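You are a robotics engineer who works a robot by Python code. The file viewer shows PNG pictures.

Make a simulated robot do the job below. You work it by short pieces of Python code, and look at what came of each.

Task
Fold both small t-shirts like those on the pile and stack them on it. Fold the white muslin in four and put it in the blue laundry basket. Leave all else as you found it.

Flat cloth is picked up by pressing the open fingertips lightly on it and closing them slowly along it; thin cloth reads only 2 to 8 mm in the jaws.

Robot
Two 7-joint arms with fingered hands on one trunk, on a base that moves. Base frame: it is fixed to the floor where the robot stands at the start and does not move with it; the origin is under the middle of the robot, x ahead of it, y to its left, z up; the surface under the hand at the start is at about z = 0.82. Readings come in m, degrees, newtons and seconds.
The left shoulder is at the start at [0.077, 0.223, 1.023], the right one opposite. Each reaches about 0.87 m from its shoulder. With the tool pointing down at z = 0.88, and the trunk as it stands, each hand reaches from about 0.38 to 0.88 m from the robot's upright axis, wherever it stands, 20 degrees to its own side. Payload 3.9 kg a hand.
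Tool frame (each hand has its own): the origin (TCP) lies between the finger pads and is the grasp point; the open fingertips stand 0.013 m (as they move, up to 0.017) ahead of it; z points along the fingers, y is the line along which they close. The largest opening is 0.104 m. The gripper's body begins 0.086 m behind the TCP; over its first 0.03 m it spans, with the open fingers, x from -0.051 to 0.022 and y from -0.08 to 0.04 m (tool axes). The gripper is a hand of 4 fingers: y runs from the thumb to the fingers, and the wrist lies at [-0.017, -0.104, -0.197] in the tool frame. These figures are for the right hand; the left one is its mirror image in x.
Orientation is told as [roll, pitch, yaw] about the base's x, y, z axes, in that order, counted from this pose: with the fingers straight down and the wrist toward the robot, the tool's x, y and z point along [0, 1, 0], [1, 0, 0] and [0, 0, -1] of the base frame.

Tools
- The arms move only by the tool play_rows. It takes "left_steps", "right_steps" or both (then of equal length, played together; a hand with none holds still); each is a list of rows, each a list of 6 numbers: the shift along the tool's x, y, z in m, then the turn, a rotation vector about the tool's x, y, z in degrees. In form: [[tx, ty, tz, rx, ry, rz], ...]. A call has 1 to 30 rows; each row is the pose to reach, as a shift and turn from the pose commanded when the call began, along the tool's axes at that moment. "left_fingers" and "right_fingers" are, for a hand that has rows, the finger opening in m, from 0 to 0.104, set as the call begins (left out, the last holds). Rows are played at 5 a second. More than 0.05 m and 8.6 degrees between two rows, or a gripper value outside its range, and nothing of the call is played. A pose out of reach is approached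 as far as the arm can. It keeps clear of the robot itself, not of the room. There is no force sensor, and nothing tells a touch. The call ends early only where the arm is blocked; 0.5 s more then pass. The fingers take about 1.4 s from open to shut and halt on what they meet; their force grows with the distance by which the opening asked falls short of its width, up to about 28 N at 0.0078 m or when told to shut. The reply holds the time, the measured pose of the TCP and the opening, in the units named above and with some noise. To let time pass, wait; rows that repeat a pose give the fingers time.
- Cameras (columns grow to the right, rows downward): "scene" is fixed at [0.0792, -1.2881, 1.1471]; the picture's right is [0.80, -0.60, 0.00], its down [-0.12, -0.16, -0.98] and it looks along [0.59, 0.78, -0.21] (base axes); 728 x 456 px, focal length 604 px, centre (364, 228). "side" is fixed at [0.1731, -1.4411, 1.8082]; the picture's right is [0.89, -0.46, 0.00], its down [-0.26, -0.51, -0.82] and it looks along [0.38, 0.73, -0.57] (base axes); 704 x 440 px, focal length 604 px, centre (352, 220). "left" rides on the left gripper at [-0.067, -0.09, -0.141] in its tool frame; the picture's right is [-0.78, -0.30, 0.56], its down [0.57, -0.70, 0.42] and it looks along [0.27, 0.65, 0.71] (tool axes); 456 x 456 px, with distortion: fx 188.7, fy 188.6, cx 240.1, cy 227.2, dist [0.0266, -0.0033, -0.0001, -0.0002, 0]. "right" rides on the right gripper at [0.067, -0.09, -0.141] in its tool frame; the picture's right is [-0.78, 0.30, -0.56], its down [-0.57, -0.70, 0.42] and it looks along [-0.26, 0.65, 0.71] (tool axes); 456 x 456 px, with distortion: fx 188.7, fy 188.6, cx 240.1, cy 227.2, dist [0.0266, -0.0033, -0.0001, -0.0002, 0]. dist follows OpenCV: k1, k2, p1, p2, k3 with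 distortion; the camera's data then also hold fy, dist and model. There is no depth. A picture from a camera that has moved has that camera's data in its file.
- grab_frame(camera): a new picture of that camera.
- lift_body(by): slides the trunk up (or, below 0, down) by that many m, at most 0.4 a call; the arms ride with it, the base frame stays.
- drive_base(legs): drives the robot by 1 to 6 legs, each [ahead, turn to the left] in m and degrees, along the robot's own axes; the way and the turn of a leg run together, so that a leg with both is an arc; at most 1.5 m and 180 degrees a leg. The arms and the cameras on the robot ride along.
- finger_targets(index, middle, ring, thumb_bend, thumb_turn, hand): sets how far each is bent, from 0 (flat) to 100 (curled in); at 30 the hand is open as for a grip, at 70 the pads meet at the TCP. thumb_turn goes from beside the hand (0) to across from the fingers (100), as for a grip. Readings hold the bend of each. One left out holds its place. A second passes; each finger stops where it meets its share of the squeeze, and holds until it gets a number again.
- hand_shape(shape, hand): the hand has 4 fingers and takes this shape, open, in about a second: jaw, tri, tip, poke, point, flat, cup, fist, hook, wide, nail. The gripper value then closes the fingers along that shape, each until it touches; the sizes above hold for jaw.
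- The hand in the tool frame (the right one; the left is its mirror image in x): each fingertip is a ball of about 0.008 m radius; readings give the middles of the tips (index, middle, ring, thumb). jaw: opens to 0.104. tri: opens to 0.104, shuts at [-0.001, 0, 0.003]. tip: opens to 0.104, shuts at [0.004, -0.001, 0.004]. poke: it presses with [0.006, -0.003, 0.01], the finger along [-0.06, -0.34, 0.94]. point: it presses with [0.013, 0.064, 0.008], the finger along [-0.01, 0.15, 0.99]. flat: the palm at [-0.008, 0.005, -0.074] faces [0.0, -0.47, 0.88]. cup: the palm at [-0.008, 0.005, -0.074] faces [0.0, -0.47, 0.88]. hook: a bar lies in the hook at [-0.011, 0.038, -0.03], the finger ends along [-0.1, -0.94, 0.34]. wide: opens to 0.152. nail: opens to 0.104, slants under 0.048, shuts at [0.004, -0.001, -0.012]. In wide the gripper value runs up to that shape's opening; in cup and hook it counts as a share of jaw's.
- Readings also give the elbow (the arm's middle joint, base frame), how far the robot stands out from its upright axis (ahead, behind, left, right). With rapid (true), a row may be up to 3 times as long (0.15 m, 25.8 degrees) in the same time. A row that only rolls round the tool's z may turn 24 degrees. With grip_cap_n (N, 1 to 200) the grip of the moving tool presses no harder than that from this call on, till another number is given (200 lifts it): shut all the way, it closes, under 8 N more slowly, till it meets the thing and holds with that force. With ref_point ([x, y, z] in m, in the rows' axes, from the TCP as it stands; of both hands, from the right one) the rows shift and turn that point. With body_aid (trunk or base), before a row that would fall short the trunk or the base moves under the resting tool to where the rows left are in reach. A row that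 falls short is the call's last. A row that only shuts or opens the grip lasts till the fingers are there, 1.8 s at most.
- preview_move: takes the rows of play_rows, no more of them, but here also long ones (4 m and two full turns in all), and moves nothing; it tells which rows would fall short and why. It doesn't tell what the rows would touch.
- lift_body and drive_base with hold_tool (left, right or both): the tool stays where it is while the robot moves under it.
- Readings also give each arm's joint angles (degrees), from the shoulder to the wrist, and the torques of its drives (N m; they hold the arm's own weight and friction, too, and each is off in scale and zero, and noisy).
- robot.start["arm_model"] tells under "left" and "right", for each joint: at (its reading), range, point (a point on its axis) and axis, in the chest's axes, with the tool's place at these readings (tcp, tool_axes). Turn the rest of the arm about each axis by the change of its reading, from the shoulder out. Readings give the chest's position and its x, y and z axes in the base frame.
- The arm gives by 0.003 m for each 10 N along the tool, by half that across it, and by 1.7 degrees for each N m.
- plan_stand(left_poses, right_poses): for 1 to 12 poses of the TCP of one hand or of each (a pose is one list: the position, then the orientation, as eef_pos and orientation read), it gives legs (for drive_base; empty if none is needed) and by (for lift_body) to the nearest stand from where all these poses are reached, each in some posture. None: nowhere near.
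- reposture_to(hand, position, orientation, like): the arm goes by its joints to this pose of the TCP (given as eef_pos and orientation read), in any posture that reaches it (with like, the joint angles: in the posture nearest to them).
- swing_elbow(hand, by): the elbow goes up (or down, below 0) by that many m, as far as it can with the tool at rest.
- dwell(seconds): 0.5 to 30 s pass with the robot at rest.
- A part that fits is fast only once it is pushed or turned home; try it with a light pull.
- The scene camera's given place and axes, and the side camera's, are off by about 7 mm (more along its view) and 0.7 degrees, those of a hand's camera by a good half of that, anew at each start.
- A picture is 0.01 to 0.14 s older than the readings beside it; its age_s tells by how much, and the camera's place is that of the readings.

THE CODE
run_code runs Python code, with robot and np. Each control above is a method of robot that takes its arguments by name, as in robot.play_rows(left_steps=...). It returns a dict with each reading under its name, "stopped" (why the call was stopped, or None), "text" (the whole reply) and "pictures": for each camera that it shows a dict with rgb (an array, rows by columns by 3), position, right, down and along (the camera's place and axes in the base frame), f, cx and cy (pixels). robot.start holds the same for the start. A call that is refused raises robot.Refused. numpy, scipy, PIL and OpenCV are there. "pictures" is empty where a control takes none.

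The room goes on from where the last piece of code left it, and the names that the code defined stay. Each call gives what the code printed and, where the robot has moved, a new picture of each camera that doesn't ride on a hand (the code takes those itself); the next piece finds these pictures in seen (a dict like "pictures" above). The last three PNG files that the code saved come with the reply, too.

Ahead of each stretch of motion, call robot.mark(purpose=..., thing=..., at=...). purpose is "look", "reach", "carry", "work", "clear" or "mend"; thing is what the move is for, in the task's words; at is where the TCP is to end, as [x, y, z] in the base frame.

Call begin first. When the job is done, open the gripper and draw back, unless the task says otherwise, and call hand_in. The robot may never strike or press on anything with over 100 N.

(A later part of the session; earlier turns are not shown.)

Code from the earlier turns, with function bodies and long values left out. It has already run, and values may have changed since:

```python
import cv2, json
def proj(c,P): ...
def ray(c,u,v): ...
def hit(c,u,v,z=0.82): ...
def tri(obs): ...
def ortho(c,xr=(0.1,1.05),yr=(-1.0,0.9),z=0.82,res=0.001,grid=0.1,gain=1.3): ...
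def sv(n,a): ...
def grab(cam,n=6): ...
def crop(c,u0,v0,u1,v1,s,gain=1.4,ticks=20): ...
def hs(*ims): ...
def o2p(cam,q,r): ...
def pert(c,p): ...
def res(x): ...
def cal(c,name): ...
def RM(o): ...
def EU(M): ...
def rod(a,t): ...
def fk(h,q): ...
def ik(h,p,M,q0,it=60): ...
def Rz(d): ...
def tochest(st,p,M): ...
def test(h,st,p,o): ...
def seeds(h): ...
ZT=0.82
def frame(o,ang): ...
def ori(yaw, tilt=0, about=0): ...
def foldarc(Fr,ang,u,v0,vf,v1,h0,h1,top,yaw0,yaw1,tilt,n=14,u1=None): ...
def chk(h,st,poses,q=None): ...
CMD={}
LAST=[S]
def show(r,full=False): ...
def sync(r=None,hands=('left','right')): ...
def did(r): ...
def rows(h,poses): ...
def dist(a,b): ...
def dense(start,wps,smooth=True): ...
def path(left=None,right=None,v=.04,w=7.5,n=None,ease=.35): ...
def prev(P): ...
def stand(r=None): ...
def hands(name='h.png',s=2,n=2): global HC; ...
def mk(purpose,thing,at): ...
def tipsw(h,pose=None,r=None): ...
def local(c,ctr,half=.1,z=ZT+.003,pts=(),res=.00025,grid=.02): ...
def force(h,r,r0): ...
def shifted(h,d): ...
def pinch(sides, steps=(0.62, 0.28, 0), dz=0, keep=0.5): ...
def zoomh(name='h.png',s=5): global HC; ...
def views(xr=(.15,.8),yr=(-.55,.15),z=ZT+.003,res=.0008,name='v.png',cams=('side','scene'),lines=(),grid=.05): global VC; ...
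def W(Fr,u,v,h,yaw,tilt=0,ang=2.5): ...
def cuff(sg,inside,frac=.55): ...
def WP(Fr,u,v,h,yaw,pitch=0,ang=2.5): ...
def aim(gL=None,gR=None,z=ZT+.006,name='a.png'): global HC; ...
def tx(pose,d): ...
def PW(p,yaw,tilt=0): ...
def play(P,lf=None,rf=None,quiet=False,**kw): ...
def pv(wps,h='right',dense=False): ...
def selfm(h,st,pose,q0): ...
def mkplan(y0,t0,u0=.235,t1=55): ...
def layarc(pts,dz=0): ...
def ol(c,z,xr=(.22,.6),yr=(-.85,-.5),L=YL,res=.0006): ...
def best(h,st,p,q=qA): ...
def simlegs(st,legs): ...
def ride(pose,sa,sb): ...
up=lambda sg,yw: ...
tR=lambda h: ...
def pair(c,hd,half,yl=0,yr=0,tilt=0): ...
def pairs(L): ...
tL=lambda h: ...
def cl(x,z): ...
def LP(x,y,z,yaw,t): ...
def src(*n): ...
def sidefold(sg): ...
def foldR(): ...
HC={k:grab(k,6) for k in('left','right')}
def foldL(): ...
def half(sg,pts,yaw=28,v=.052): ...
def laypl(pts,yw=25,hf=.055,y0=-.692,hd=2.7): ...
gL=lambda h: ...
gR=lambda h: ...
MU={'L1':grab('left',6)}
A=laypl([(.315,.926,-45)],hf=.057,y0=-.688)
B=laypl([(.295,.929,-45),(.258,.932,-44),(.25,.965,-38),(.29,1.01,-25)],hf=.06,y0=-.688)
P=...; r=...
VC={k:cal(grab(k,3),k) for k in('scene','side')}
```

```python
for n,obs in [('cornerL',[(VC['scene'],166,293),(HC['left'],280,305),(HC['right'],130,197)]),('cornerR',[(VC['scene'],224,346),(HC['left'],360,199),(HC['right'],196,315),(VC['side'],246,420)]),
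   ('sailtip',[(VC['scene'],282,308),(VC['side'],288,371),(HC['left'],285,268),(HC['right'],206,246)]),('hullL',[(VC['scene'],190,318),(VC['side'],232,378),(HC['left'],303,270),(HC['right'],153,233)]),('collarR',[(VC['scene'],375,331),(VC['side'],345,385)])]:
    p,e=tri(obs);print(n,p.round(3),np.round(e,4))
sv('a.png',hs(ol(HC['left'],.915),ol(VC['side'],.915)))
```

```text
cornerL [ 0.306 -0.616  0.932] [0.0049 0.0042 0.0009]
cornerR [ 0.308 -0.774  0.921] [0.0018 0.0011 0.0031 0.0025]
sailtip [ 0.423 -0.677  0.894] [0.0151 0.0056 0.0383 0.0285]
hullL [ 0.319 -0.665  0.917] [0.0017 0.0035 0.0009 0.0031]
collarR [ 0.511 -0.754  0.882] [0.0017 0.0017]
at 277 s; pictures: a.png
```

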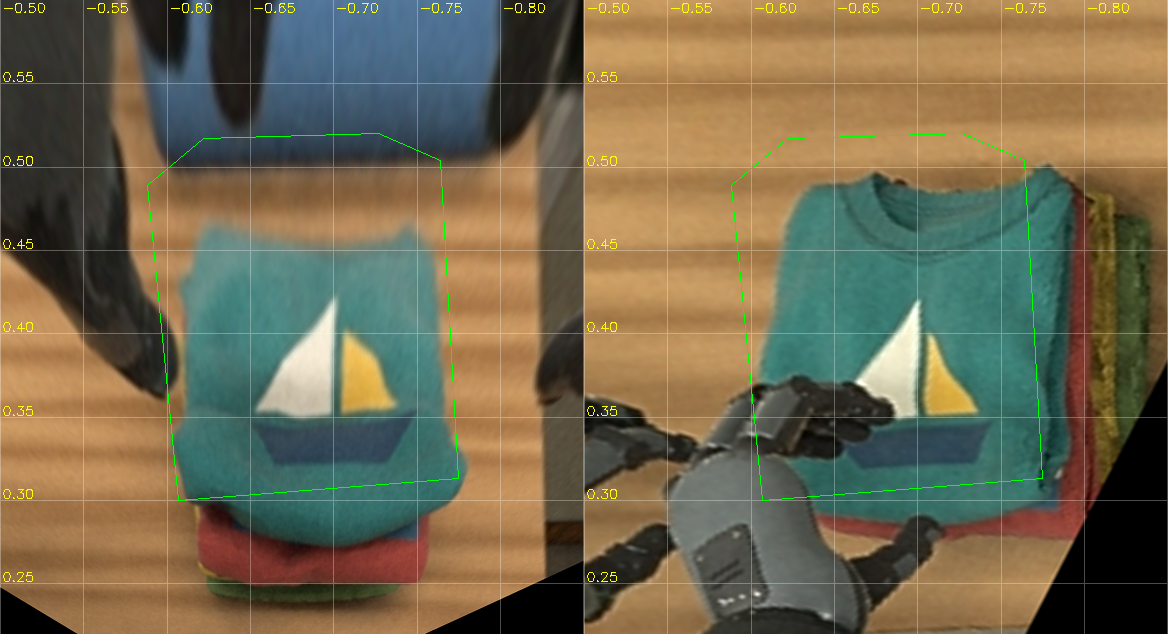

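```python
VC={k:cal(grab(k,12),k) for k in('scene','side')};MU.update(VC)
sv('a.png',hs(crop(VC['side'],250,132,322,192,13,1.35,10),crop(VC['scene'],188,198,270,246,11,1.6,10)))
sv('b.png',hs(crop(MU['L1'],188,292,268,380,10,1.3,10),ortho(VC['side'],(.6,.98),(-.02,.36),ZT+.025,.00045,.05)))
```

```text
at 277 s; pictures: a.png, b.png
```

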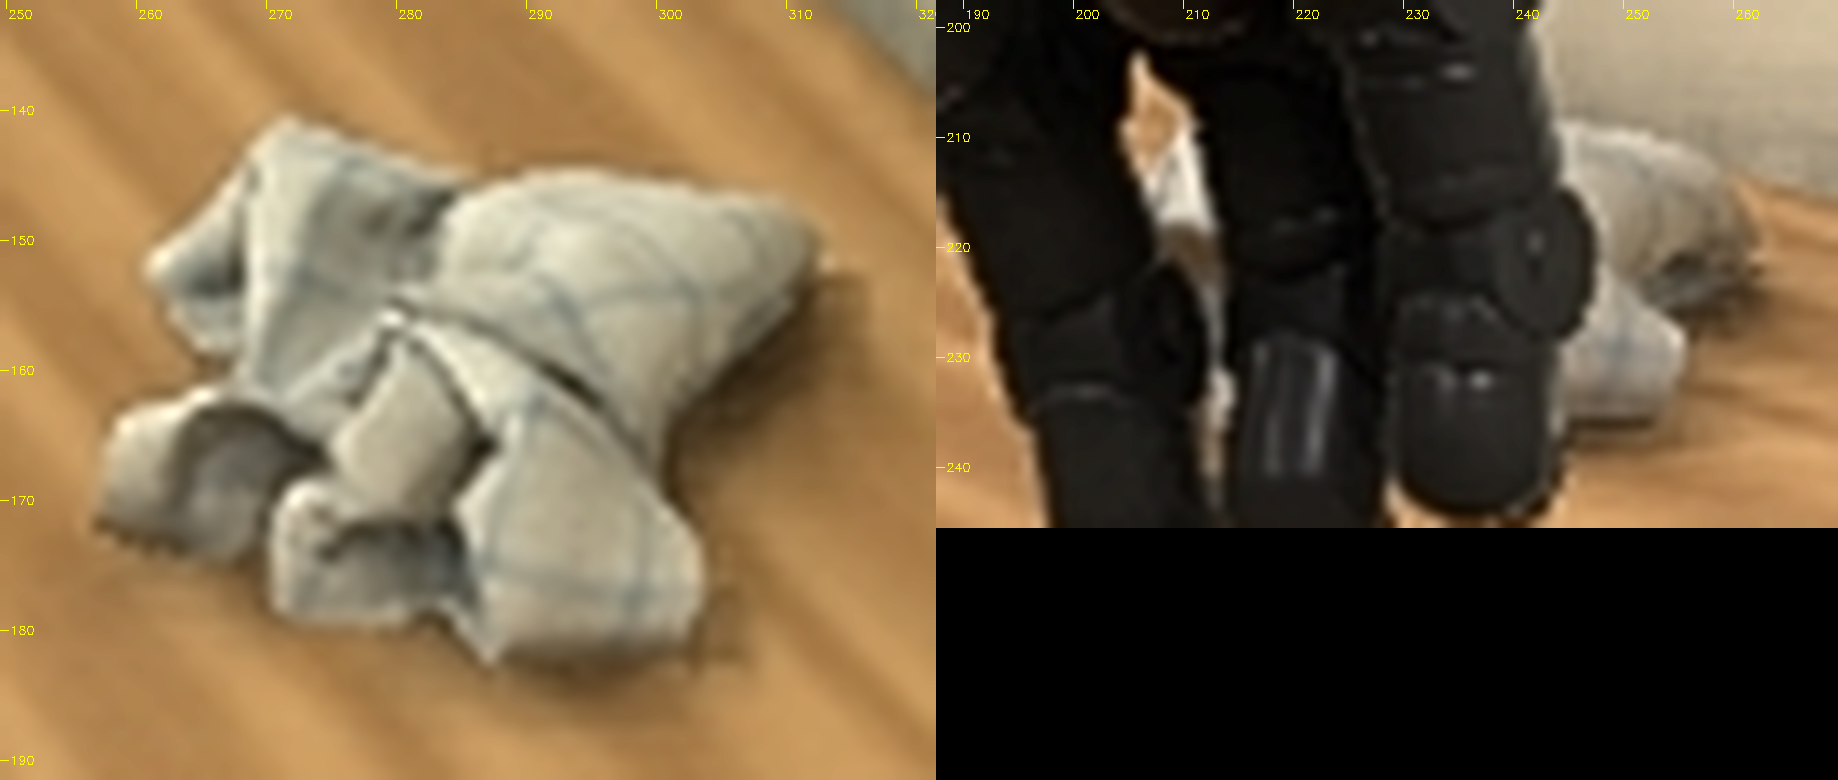

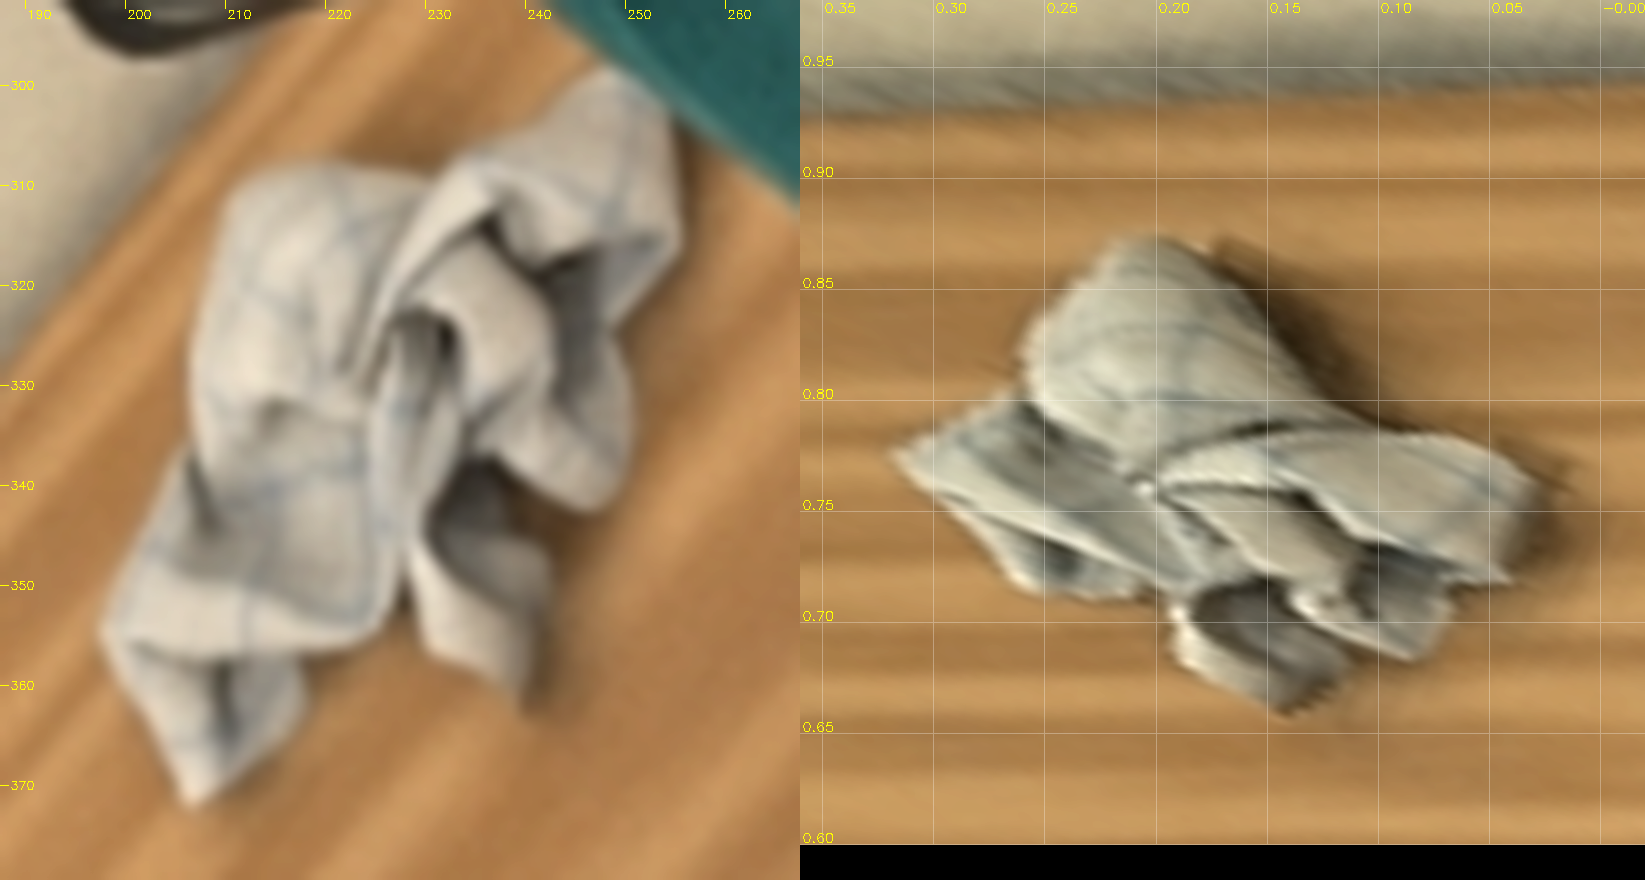

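```python
mk('reach','white muslin',(.66,.19,.95))
r=did(robot.drive_base(legs=[[0,64],[.11,0]]));print(stand())
P=path(left=[PW((.655,.20,.96),5,-5)],right=[PW((.69,.02,.97),55,-5)],v=.035)
r=prev(P)
if 'every row' in r['text']: r=play(P,lf=.04,rf=.04)
HC={k:grab(k,6) for k in('left','right')};MU['L2']=HC['left'];MU['R2']=HC['right']
sv('h.png',hs(*[crop(HC[k],0,0,456,456,2,1.2,50) for k in HC]))
```

```text
(0.0804, -0.1564, np.float64(22.02484593396929), 1.2638)
preview: every row is in reach
left fingertips at the last pose, as now bent (base frame): [[0.683, 0.192, 0.96], [0.681, 0.212, 0.96], [0.679, 0.233, 0.964], [0.625, 0.196, 0.956]]
right fingertips at the last pose, as now bent (base frame): [[0.697, 0.047, 0.97], [0.713, 0.036, 0.971], [0.73, 0.024, 0.974], [0.672, -0.004, 0.966]]
t=284.2 stopped: None chest [ 0.078 -0.157  1.264] base [0.0763, -0.1579, 22.1]
left p=[0.6534, 0.1984, 0.9611] o=[0.0, -5.1, 5.2] w=0.0416 elbow=[0.2  0.3  1.13] err(mm)=[-1.6 -1.6  1.1]
right p=[0.6879, 0.0194, 0.9715] o=[0.2, -5.1, 55.2] w=0.0423 elbow=[ 0.46 -0.39  1.09] err(mm)=[-2.1 -0.6  1.5]
at 284 s; pictures: scene, side, h.png
```

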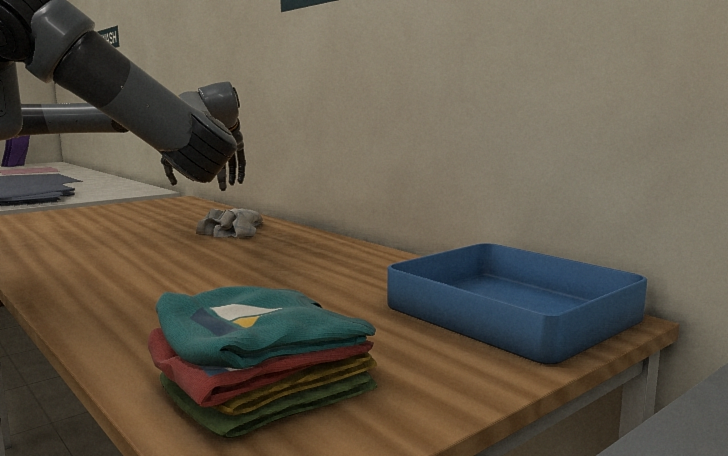

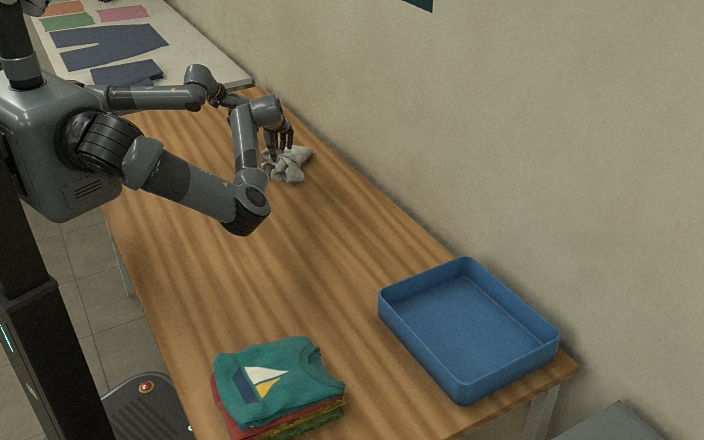

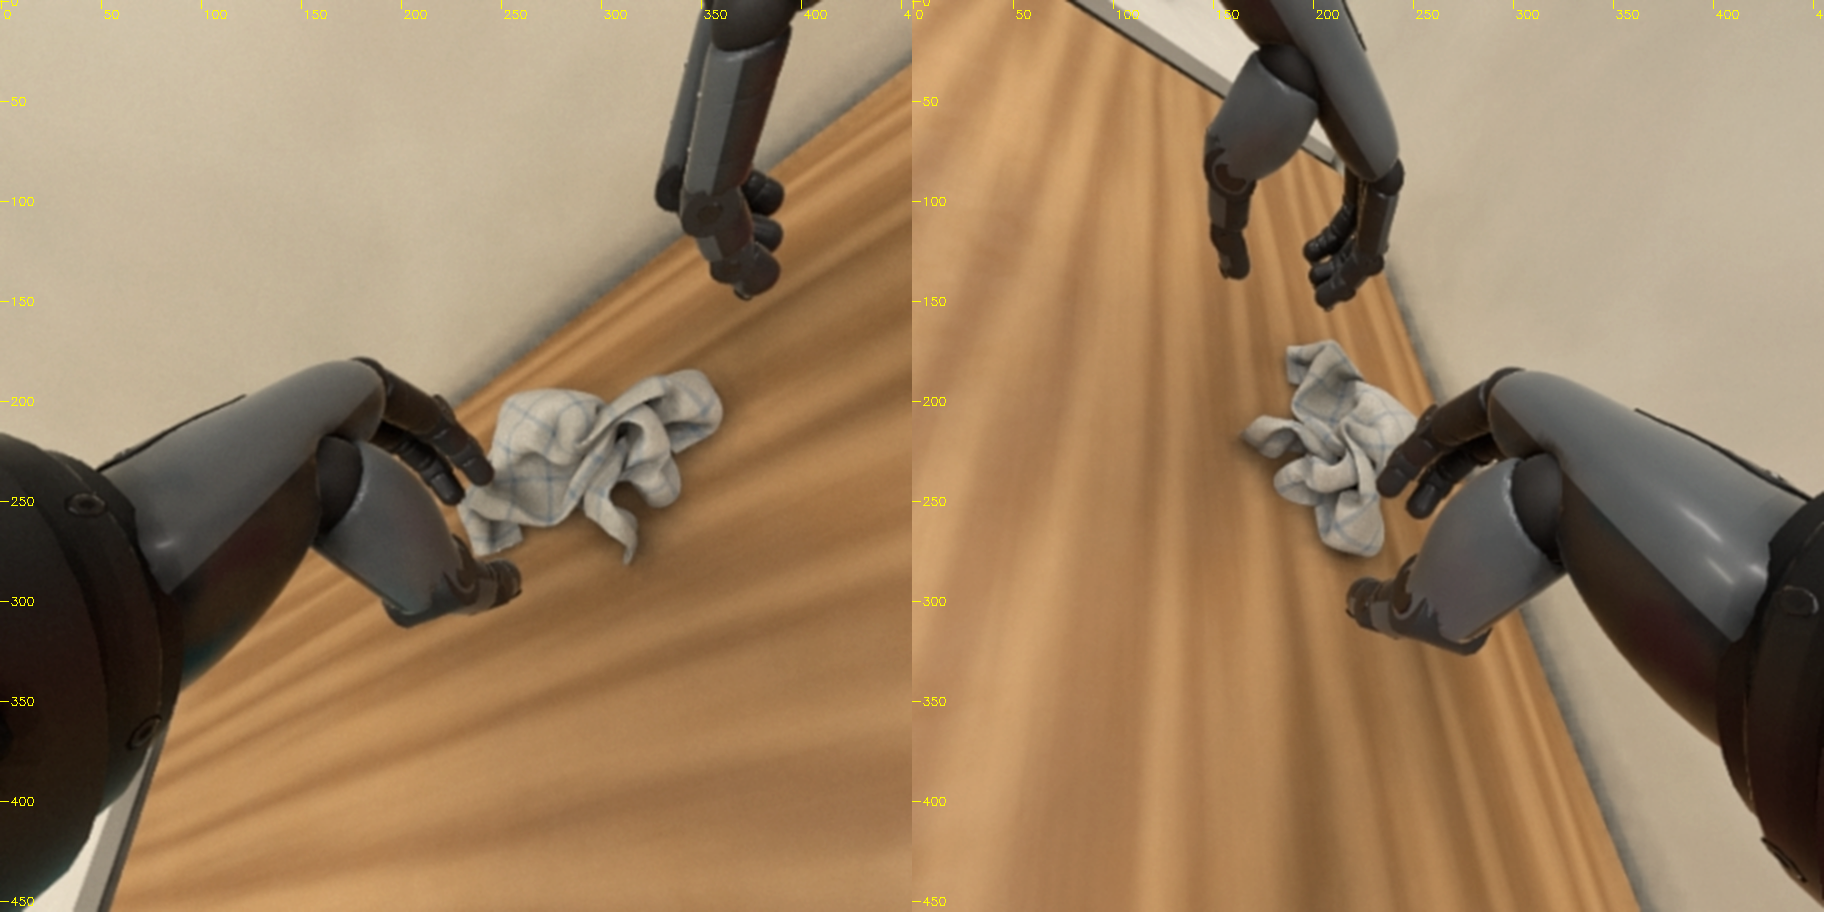

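```python
def enh(c,u0,v0,u1,v1,s,lo=60,hi=200,ticks=10):
    d=dict(c);a=c['rgb'].astype(float);b=cv2.GaussianBlur(a,(0,0),1.2);a=a+1.0*(a-b)
    d['rgb']=np.clip((a-lo)*255/(hi-lo),0,255).astype(np.uint8);return crop(d,u0,v0,u1,v1,s,1,ticks)
HC={k:grab(k,16) for k in('left','right')};MU['L2']=HC['left'];MU['R2']=HC['right']
sv('a.png',enh(HC['left'],220,175,370,290,11,30,190))
sv('b.png',enh(HC['right'],155,160,265,285,10,30,190))
```

```text
at 284 s; pictures: a.png, b.png
```

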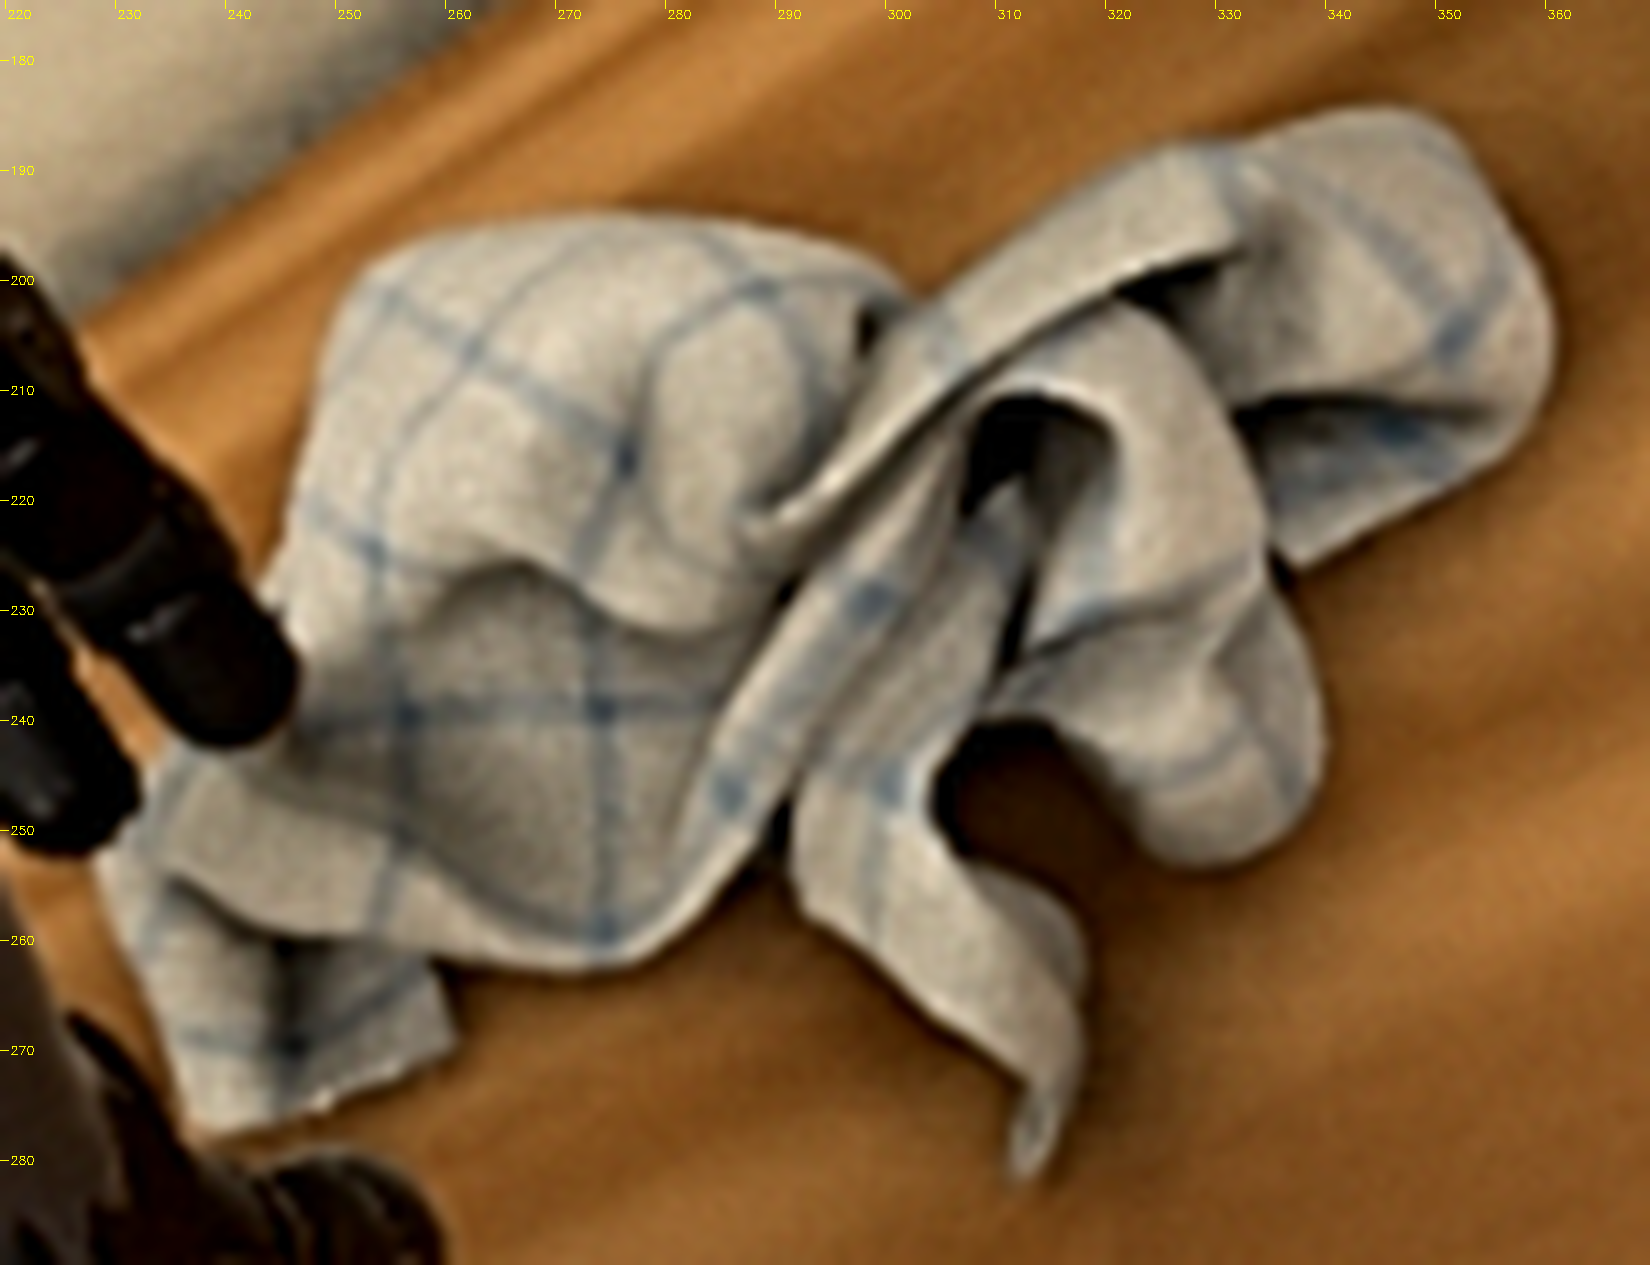

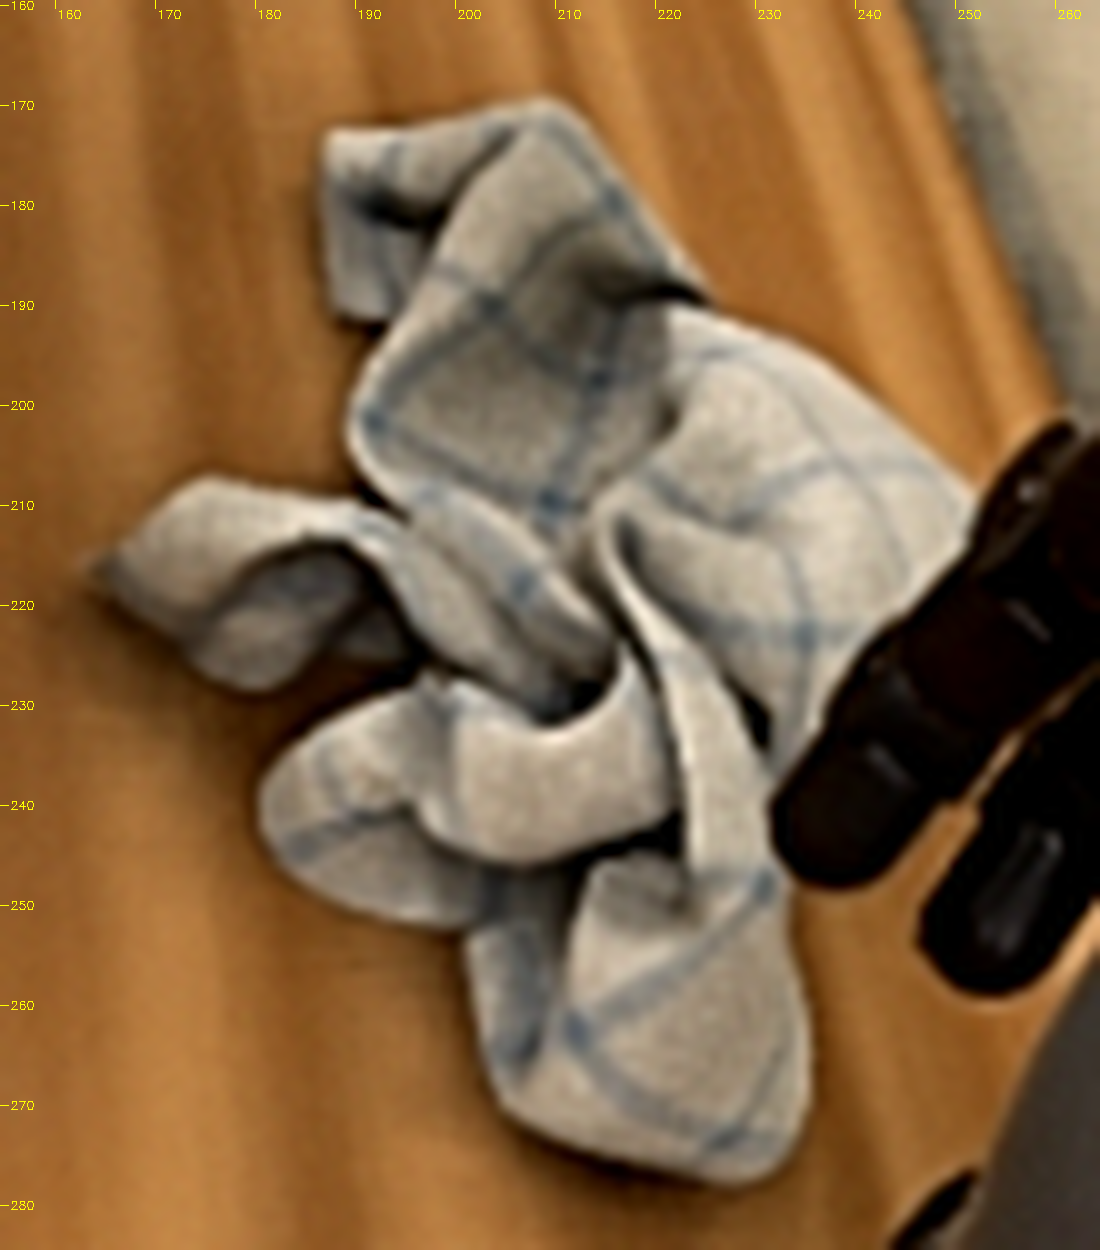

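```python
Lc,Rc=MU['L2'],MU['R2']
pts={'C1':[(Lc,261,269.5),(Rc,187.5,191),(MU['L1'],218,362.5)],'C1b':[(Lc,238,277),(Rc,187,172.5),(MU['L1'],206.5,372)],'C1x':[(Lc,246,269.5),(Rc,193,180)],
 'C2':[(Lc,312,281.5),(Rc,163,217),(MU['L1'],240,362.5),(MU['side'],256.5,172)],'C2b':[(Lc,292,257),(Rc,175,207.5)],'C2c':[(Lc,317,259),(Rc,180,228.5)],'C2x':[(Lc,300,246),(Rc,192,212)],
 'C3':[(Lc,337,226),(Rc,201,252)],'C3b':[(Lc,357,215),(Rc,205,270),(MU['side'],287,182.5)],
 'X1':[(Lc,274.5,258.5),(Rc,192,201.5)],'X2':[(Lc,274,238.5),(Rc,210,209.5)],'X3':[(Lc,256,239.5),(Rc,214.5,197)],'X4':[(Lc,256,251),(Rc,203,190)],'X5':[(Lc,285.5,246.5),(Rc,197,209)],'X6':[(Lc,298.5,229),(Rc,206.5,217.5)],'X7':[(Lc,351.5,205),(Rc,212,262)],'X8':[(Lc,331,189),(Rc,231,248)],'top':[(Lc,288,222),(Rc,215,211)]}
Q={}
for n,o in pts.items():
    Q[n],e=tri(o);print(n,Q[n].round(3),np.round(e,4))
for a,b in(('X1','X2'),('X2','X3'),('X3','X4'),('X1','X4'),('X5','X6'),('X7','X8'),('C1','C1x'),('C1b','C1x'),('C1','C1b'),('C2','C2x')):print(a,b,np.linalg.norm(Q[a]-Q[b]).round(3))
sv('a.png',hs(*[ortho(c,(.62,.9),(.02,.34),ZT+.015,.0004,.02) for c in(Lc,Rc)]))
```

```text
C1 [0.727 0.236 0.823] [0.0039 0.0024 0.0049]
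C1b [0.728 0.277 0.833] [0.0037 0.0025 0.005 ]
C1x [0.74  0.268 0.823] [0.0017 0.0017]
C2 [0.668 0.161 0.831] [0.0061 0.0042 0.0065 0.0045]
C2b [0.692 0.171 0.851] [0.0086 0.0086]
C2c [0.703 0.149 0.811] [0.0012 0.0012]
C2x [0.708 0.156 0.857] [0.0008 0.0008]
C3 [0.733 0.099 0.819] [0.0013 0.0013]
C3b [0.73  0.067 0.826] [0.0029 0.0044 0.002 ]
X1 [0.731 0.209 0.822] [0.0003 0.0003]
X2 [0.771 0.197 0.82 ] [0.0009 0.0009]
X3 [0.785 0.229 0.827] [0.0008 0.0008]
X4 [0.751 0.231 0.839] [0.0002 0.0002]
X5 [0.73  0.179 0.838] [0. 0.]
X6 [0.732 0.147 0.861] [0.0007 0.0007]
X7 [0.736 0.07  0.845] [0.0012 0.0012]
X8 [0.756 0.082 0.875] [0.0024 0.0024]
top [0.743 0.154 0.874] [0.001 0.001]
X1 X2 0.041
X2 X3 0.036
X3 X4 0.036
X1 X4 0.034
X5 X6 0.04
X7 X8 0.038
C1 C1x 0.035
C1b C1x 0.019
C1 C1b 0.043
C2 C2x 0.048
at 284 s; pictures: a.png
```

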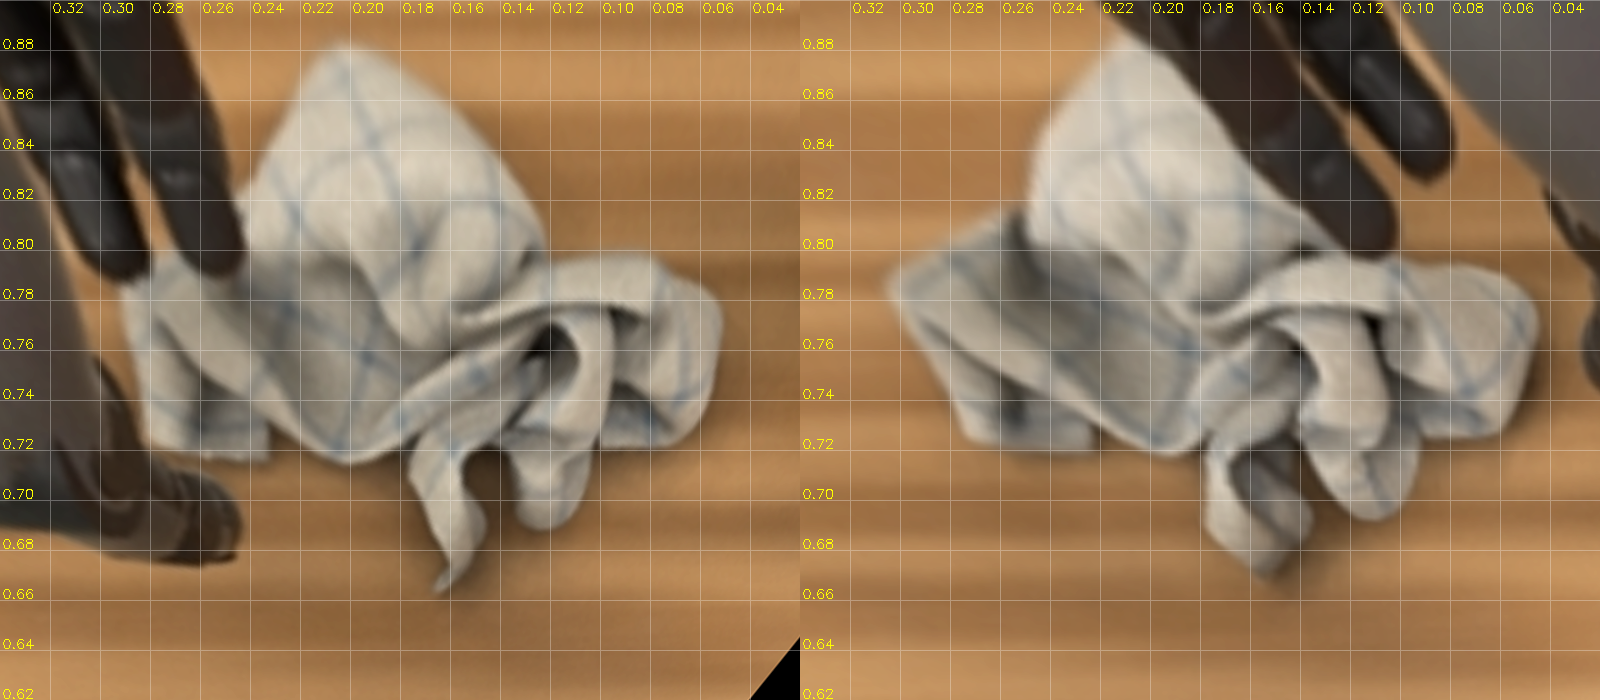

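```python
gL=lambda h,y=-33:PW((.731,.265,ZT+h),y); gR=lambda h:PW((.677,.158,ZT+h),88)
for y in(-33,-20,-5):
    P=path(left=[PW((.70,.25,.92),(y+5)/2),gL(.04,y),gL(.011,y)],right=[PW((.68,.10,.92),75),gR(.05),gR(.013)])
    r=prev(P)
st=stand()
for d,z in((0,1.264),(0,1.2),(.04,1.264),(.06,1.264)):
    s=simlegs(st,[[d,0]])[:3]+(z,);print(d,z,best('left',s,gL(.011)),best('right',s,gR(.013)))
print([l for l in LAST[0]['text'].split('\n') if l.startswith('stands')])
```

```text
preview: left hand would fall short: row 6, 7 (row 6: the arm is stretched; short by 0.026 m and 5.0 degrees; the last pose is in reach with the trunk moved by -0.1 m; with body_aid the robot looks for a place from which the rows are in reach)
left fingertips at the last pose, as now bent (base frame): [[0.749, 0.241, 0.829], [0.76, 0.258, 0.829], [0.771, 0.275, 0.833], [0.706, 0.28, 0.83]]
right fingertips at the last pose, as now bent (base frame): [[0.667, 0.185, 0.831], [0.687, 0.185, 0.832], [0.708, 0.184, 0.835], [0.674, 0.128, 0.832]]
preview: left hand would fall short: row 5, 6 (row 5: the arm is stretched; short by 0.003 m and 0.0 degrees; the last pose is in reach with the trunk moved by -0.05 m; with body_aid the robot looks for a place from which the rows are in reach)
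left fingertips at the last pose, as now bent (base frame): [[0.753, 0.246, 0.829], [0.76, 0.265, 0.829], [0.767, 0.284, 0.833], [0.703, 0.274, 0.83]]
right fingertips at the last pose, as now bent (base frame): [[0.667, 0.185, 0.831], [0.687, 0.185, 0.832], [0.708, 0.184, 0.835], [0.674, 0.128, 0.832]]
preview: every row is in reach
left fingertips at the last pose, as now bent (base frame): [[0.757, 0.252, 0.829], [0.759, 0.272, 0.829], [0.761, 0.293, 0.833], [0.701, 0.266, 0.83]]
right fingertips at the last pose, as now bent (base frame): [[0.667, 0.185, 0.831], [0.687, 0.185, 0.832], [0.708, 0.184, 0.835], [0.674, 0.128, 0.832]]
0 1.264 -- 30/j2/e37
0 1.2 -- 39/j2/e55
0.04 1.264 31/j4/e33 40/j2/e61
0.06 1.264 49/j4/e51 43/j2/e69
['stands out: [0.74, 0.24, 0.46, 0.43]']
at 284 s; pictures: scene, side
```

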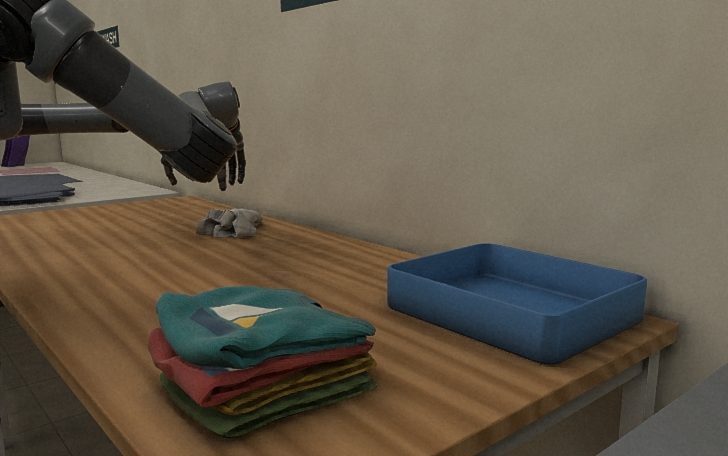

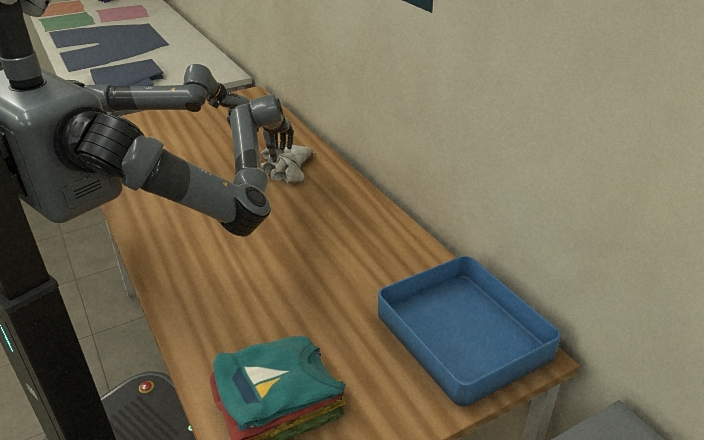

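```python
mk('reach','white muslin, two corners',gL(.011)[0])
P=path(left=[gL(.14,-30)],right=[gR(.15)],v=.035)
r=prev(P)
if 'every row' in r['text']:
    play(P,lf=.022,rf=.04,quiet=True)
    r=did(robot.lift_body(by=-.08));show(r);r0=r
    aim(gL(.011,-30),gR(.013),z=ZT+.004);HC={k:grab(k,8) for k in HC}
    sv('h.png',hs(enh(HC['left'],200,170,400,370,4,30,200,20),enh(HC['right'],130,150,330,350,4,30,200,20)))
```

```text
preview: every row is in reach
left fingertips at the last pose, as now bent (base frame): [[0.749, 0.242, 0.958], [0.76, 0.259, 0.958], [0.77, 0.277, 0.962], [0.705, 0.278, 0.959]]
right fingertips at the last pose, as now bent (base frame): [[0.667, 0.185, 0.968], [0.687, 0.185, 0.969], [0.708, 0.184, 0.972], [0.674, 0.128, 0.969]]
t=287.4 stopped: None chest [ 0.077 -0.157  1.185] base [0.0763, -0.1579, 22.1]
left p=[0.7294, 0.2638, 0.8826] o=[0.0, -0.3, -30.1] w=0.0215 elbow=[0.31 0.24 1.12] err(mm)=[0. 0. 0.]
right p=[0.6749, 0.158, 0.893] o=[-0.3, -0.1, 88.1] w=0.0423 elbow=[ 0.49 -0.24  1.08] err(mm)=[0. 0. 0.]
at 287 s; pictures: scene, side, a.png, h.png
```

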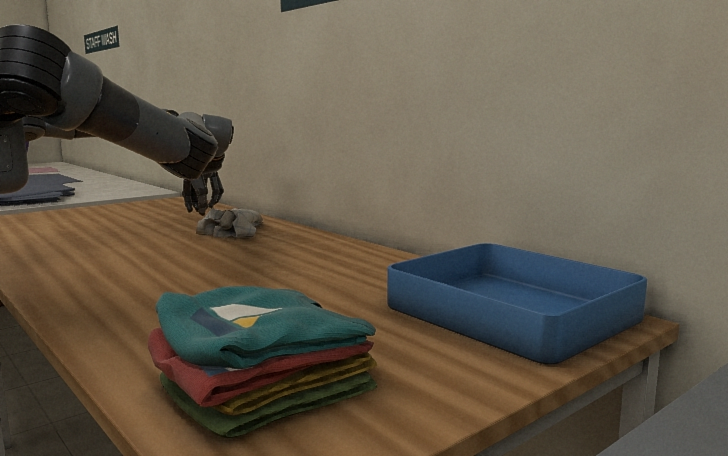

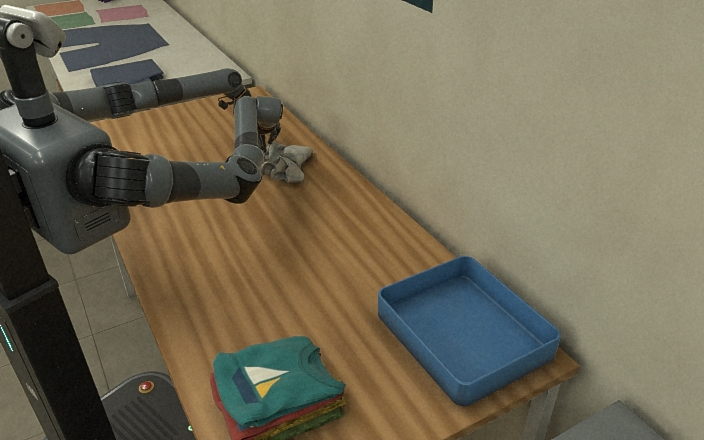

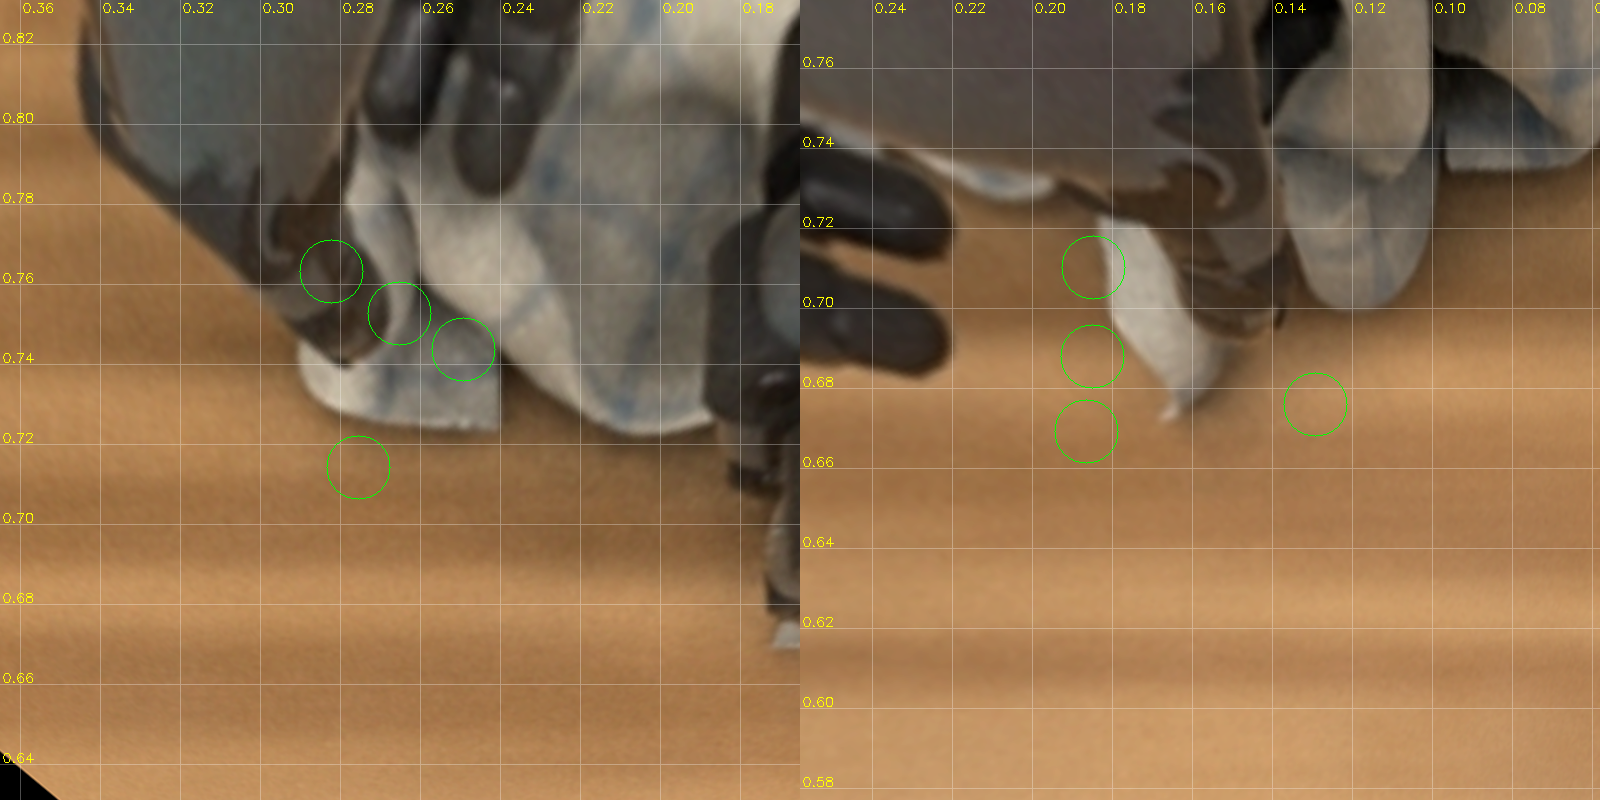

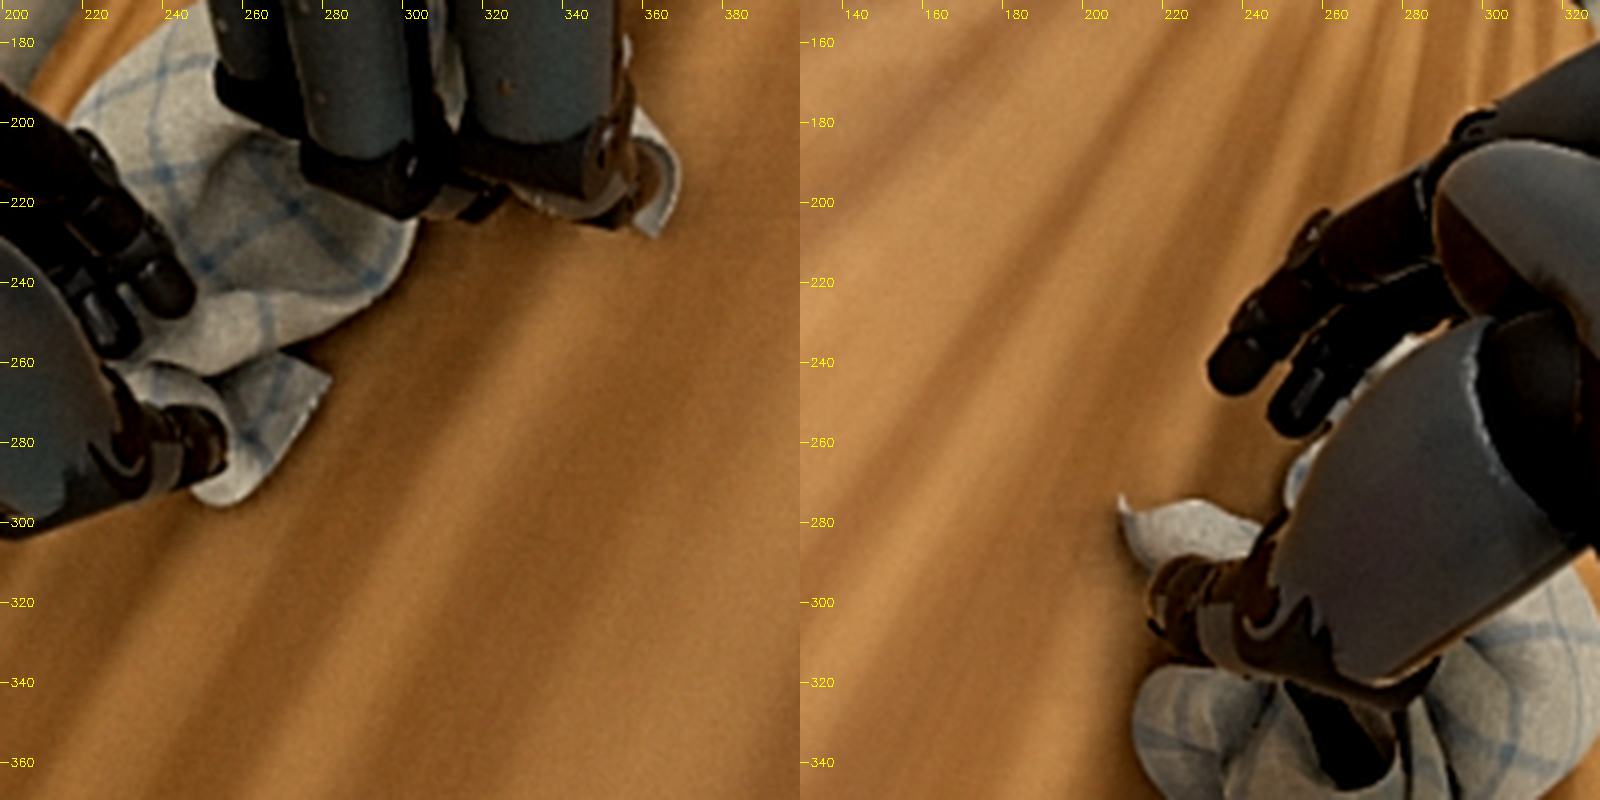

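```python
gL=lambda h:PW((.7305,.263,ZT+h),-29); gR=lambda h:PW((.684,.162,ZT+h),88)
P=path(left=[gL(.0095)],right=[gR(.013)],v=.011)
r=prev(P)
if 'every row' in r['text']:
    r=play(P,quiet=True);print([force(h,r,r0) for h in('left','right')]);zoomh('b.png')
```

```text
preview: every row is in reach
left fingertips at the last pose, as now bent (base frame): [[0.743, 0.247, 0.825], [0.753, 0.264, 0.825], [0.762, 0.281, 0.829], [0.713, 0.273, 0.826]]
right fingertips at the last pose, as now bent (base frame): [[0.676, 0.189, 0.828], [0.696, 0.189, 0.829], [0.717, 0.188, 0.832], [0.683, 0.132, 0.829]]
[array([ 2.7, -0.2,  5.4]), array([ 1.5, -0.1,  2.7])]
at 289 s; pictures: scene, side, b.png
```

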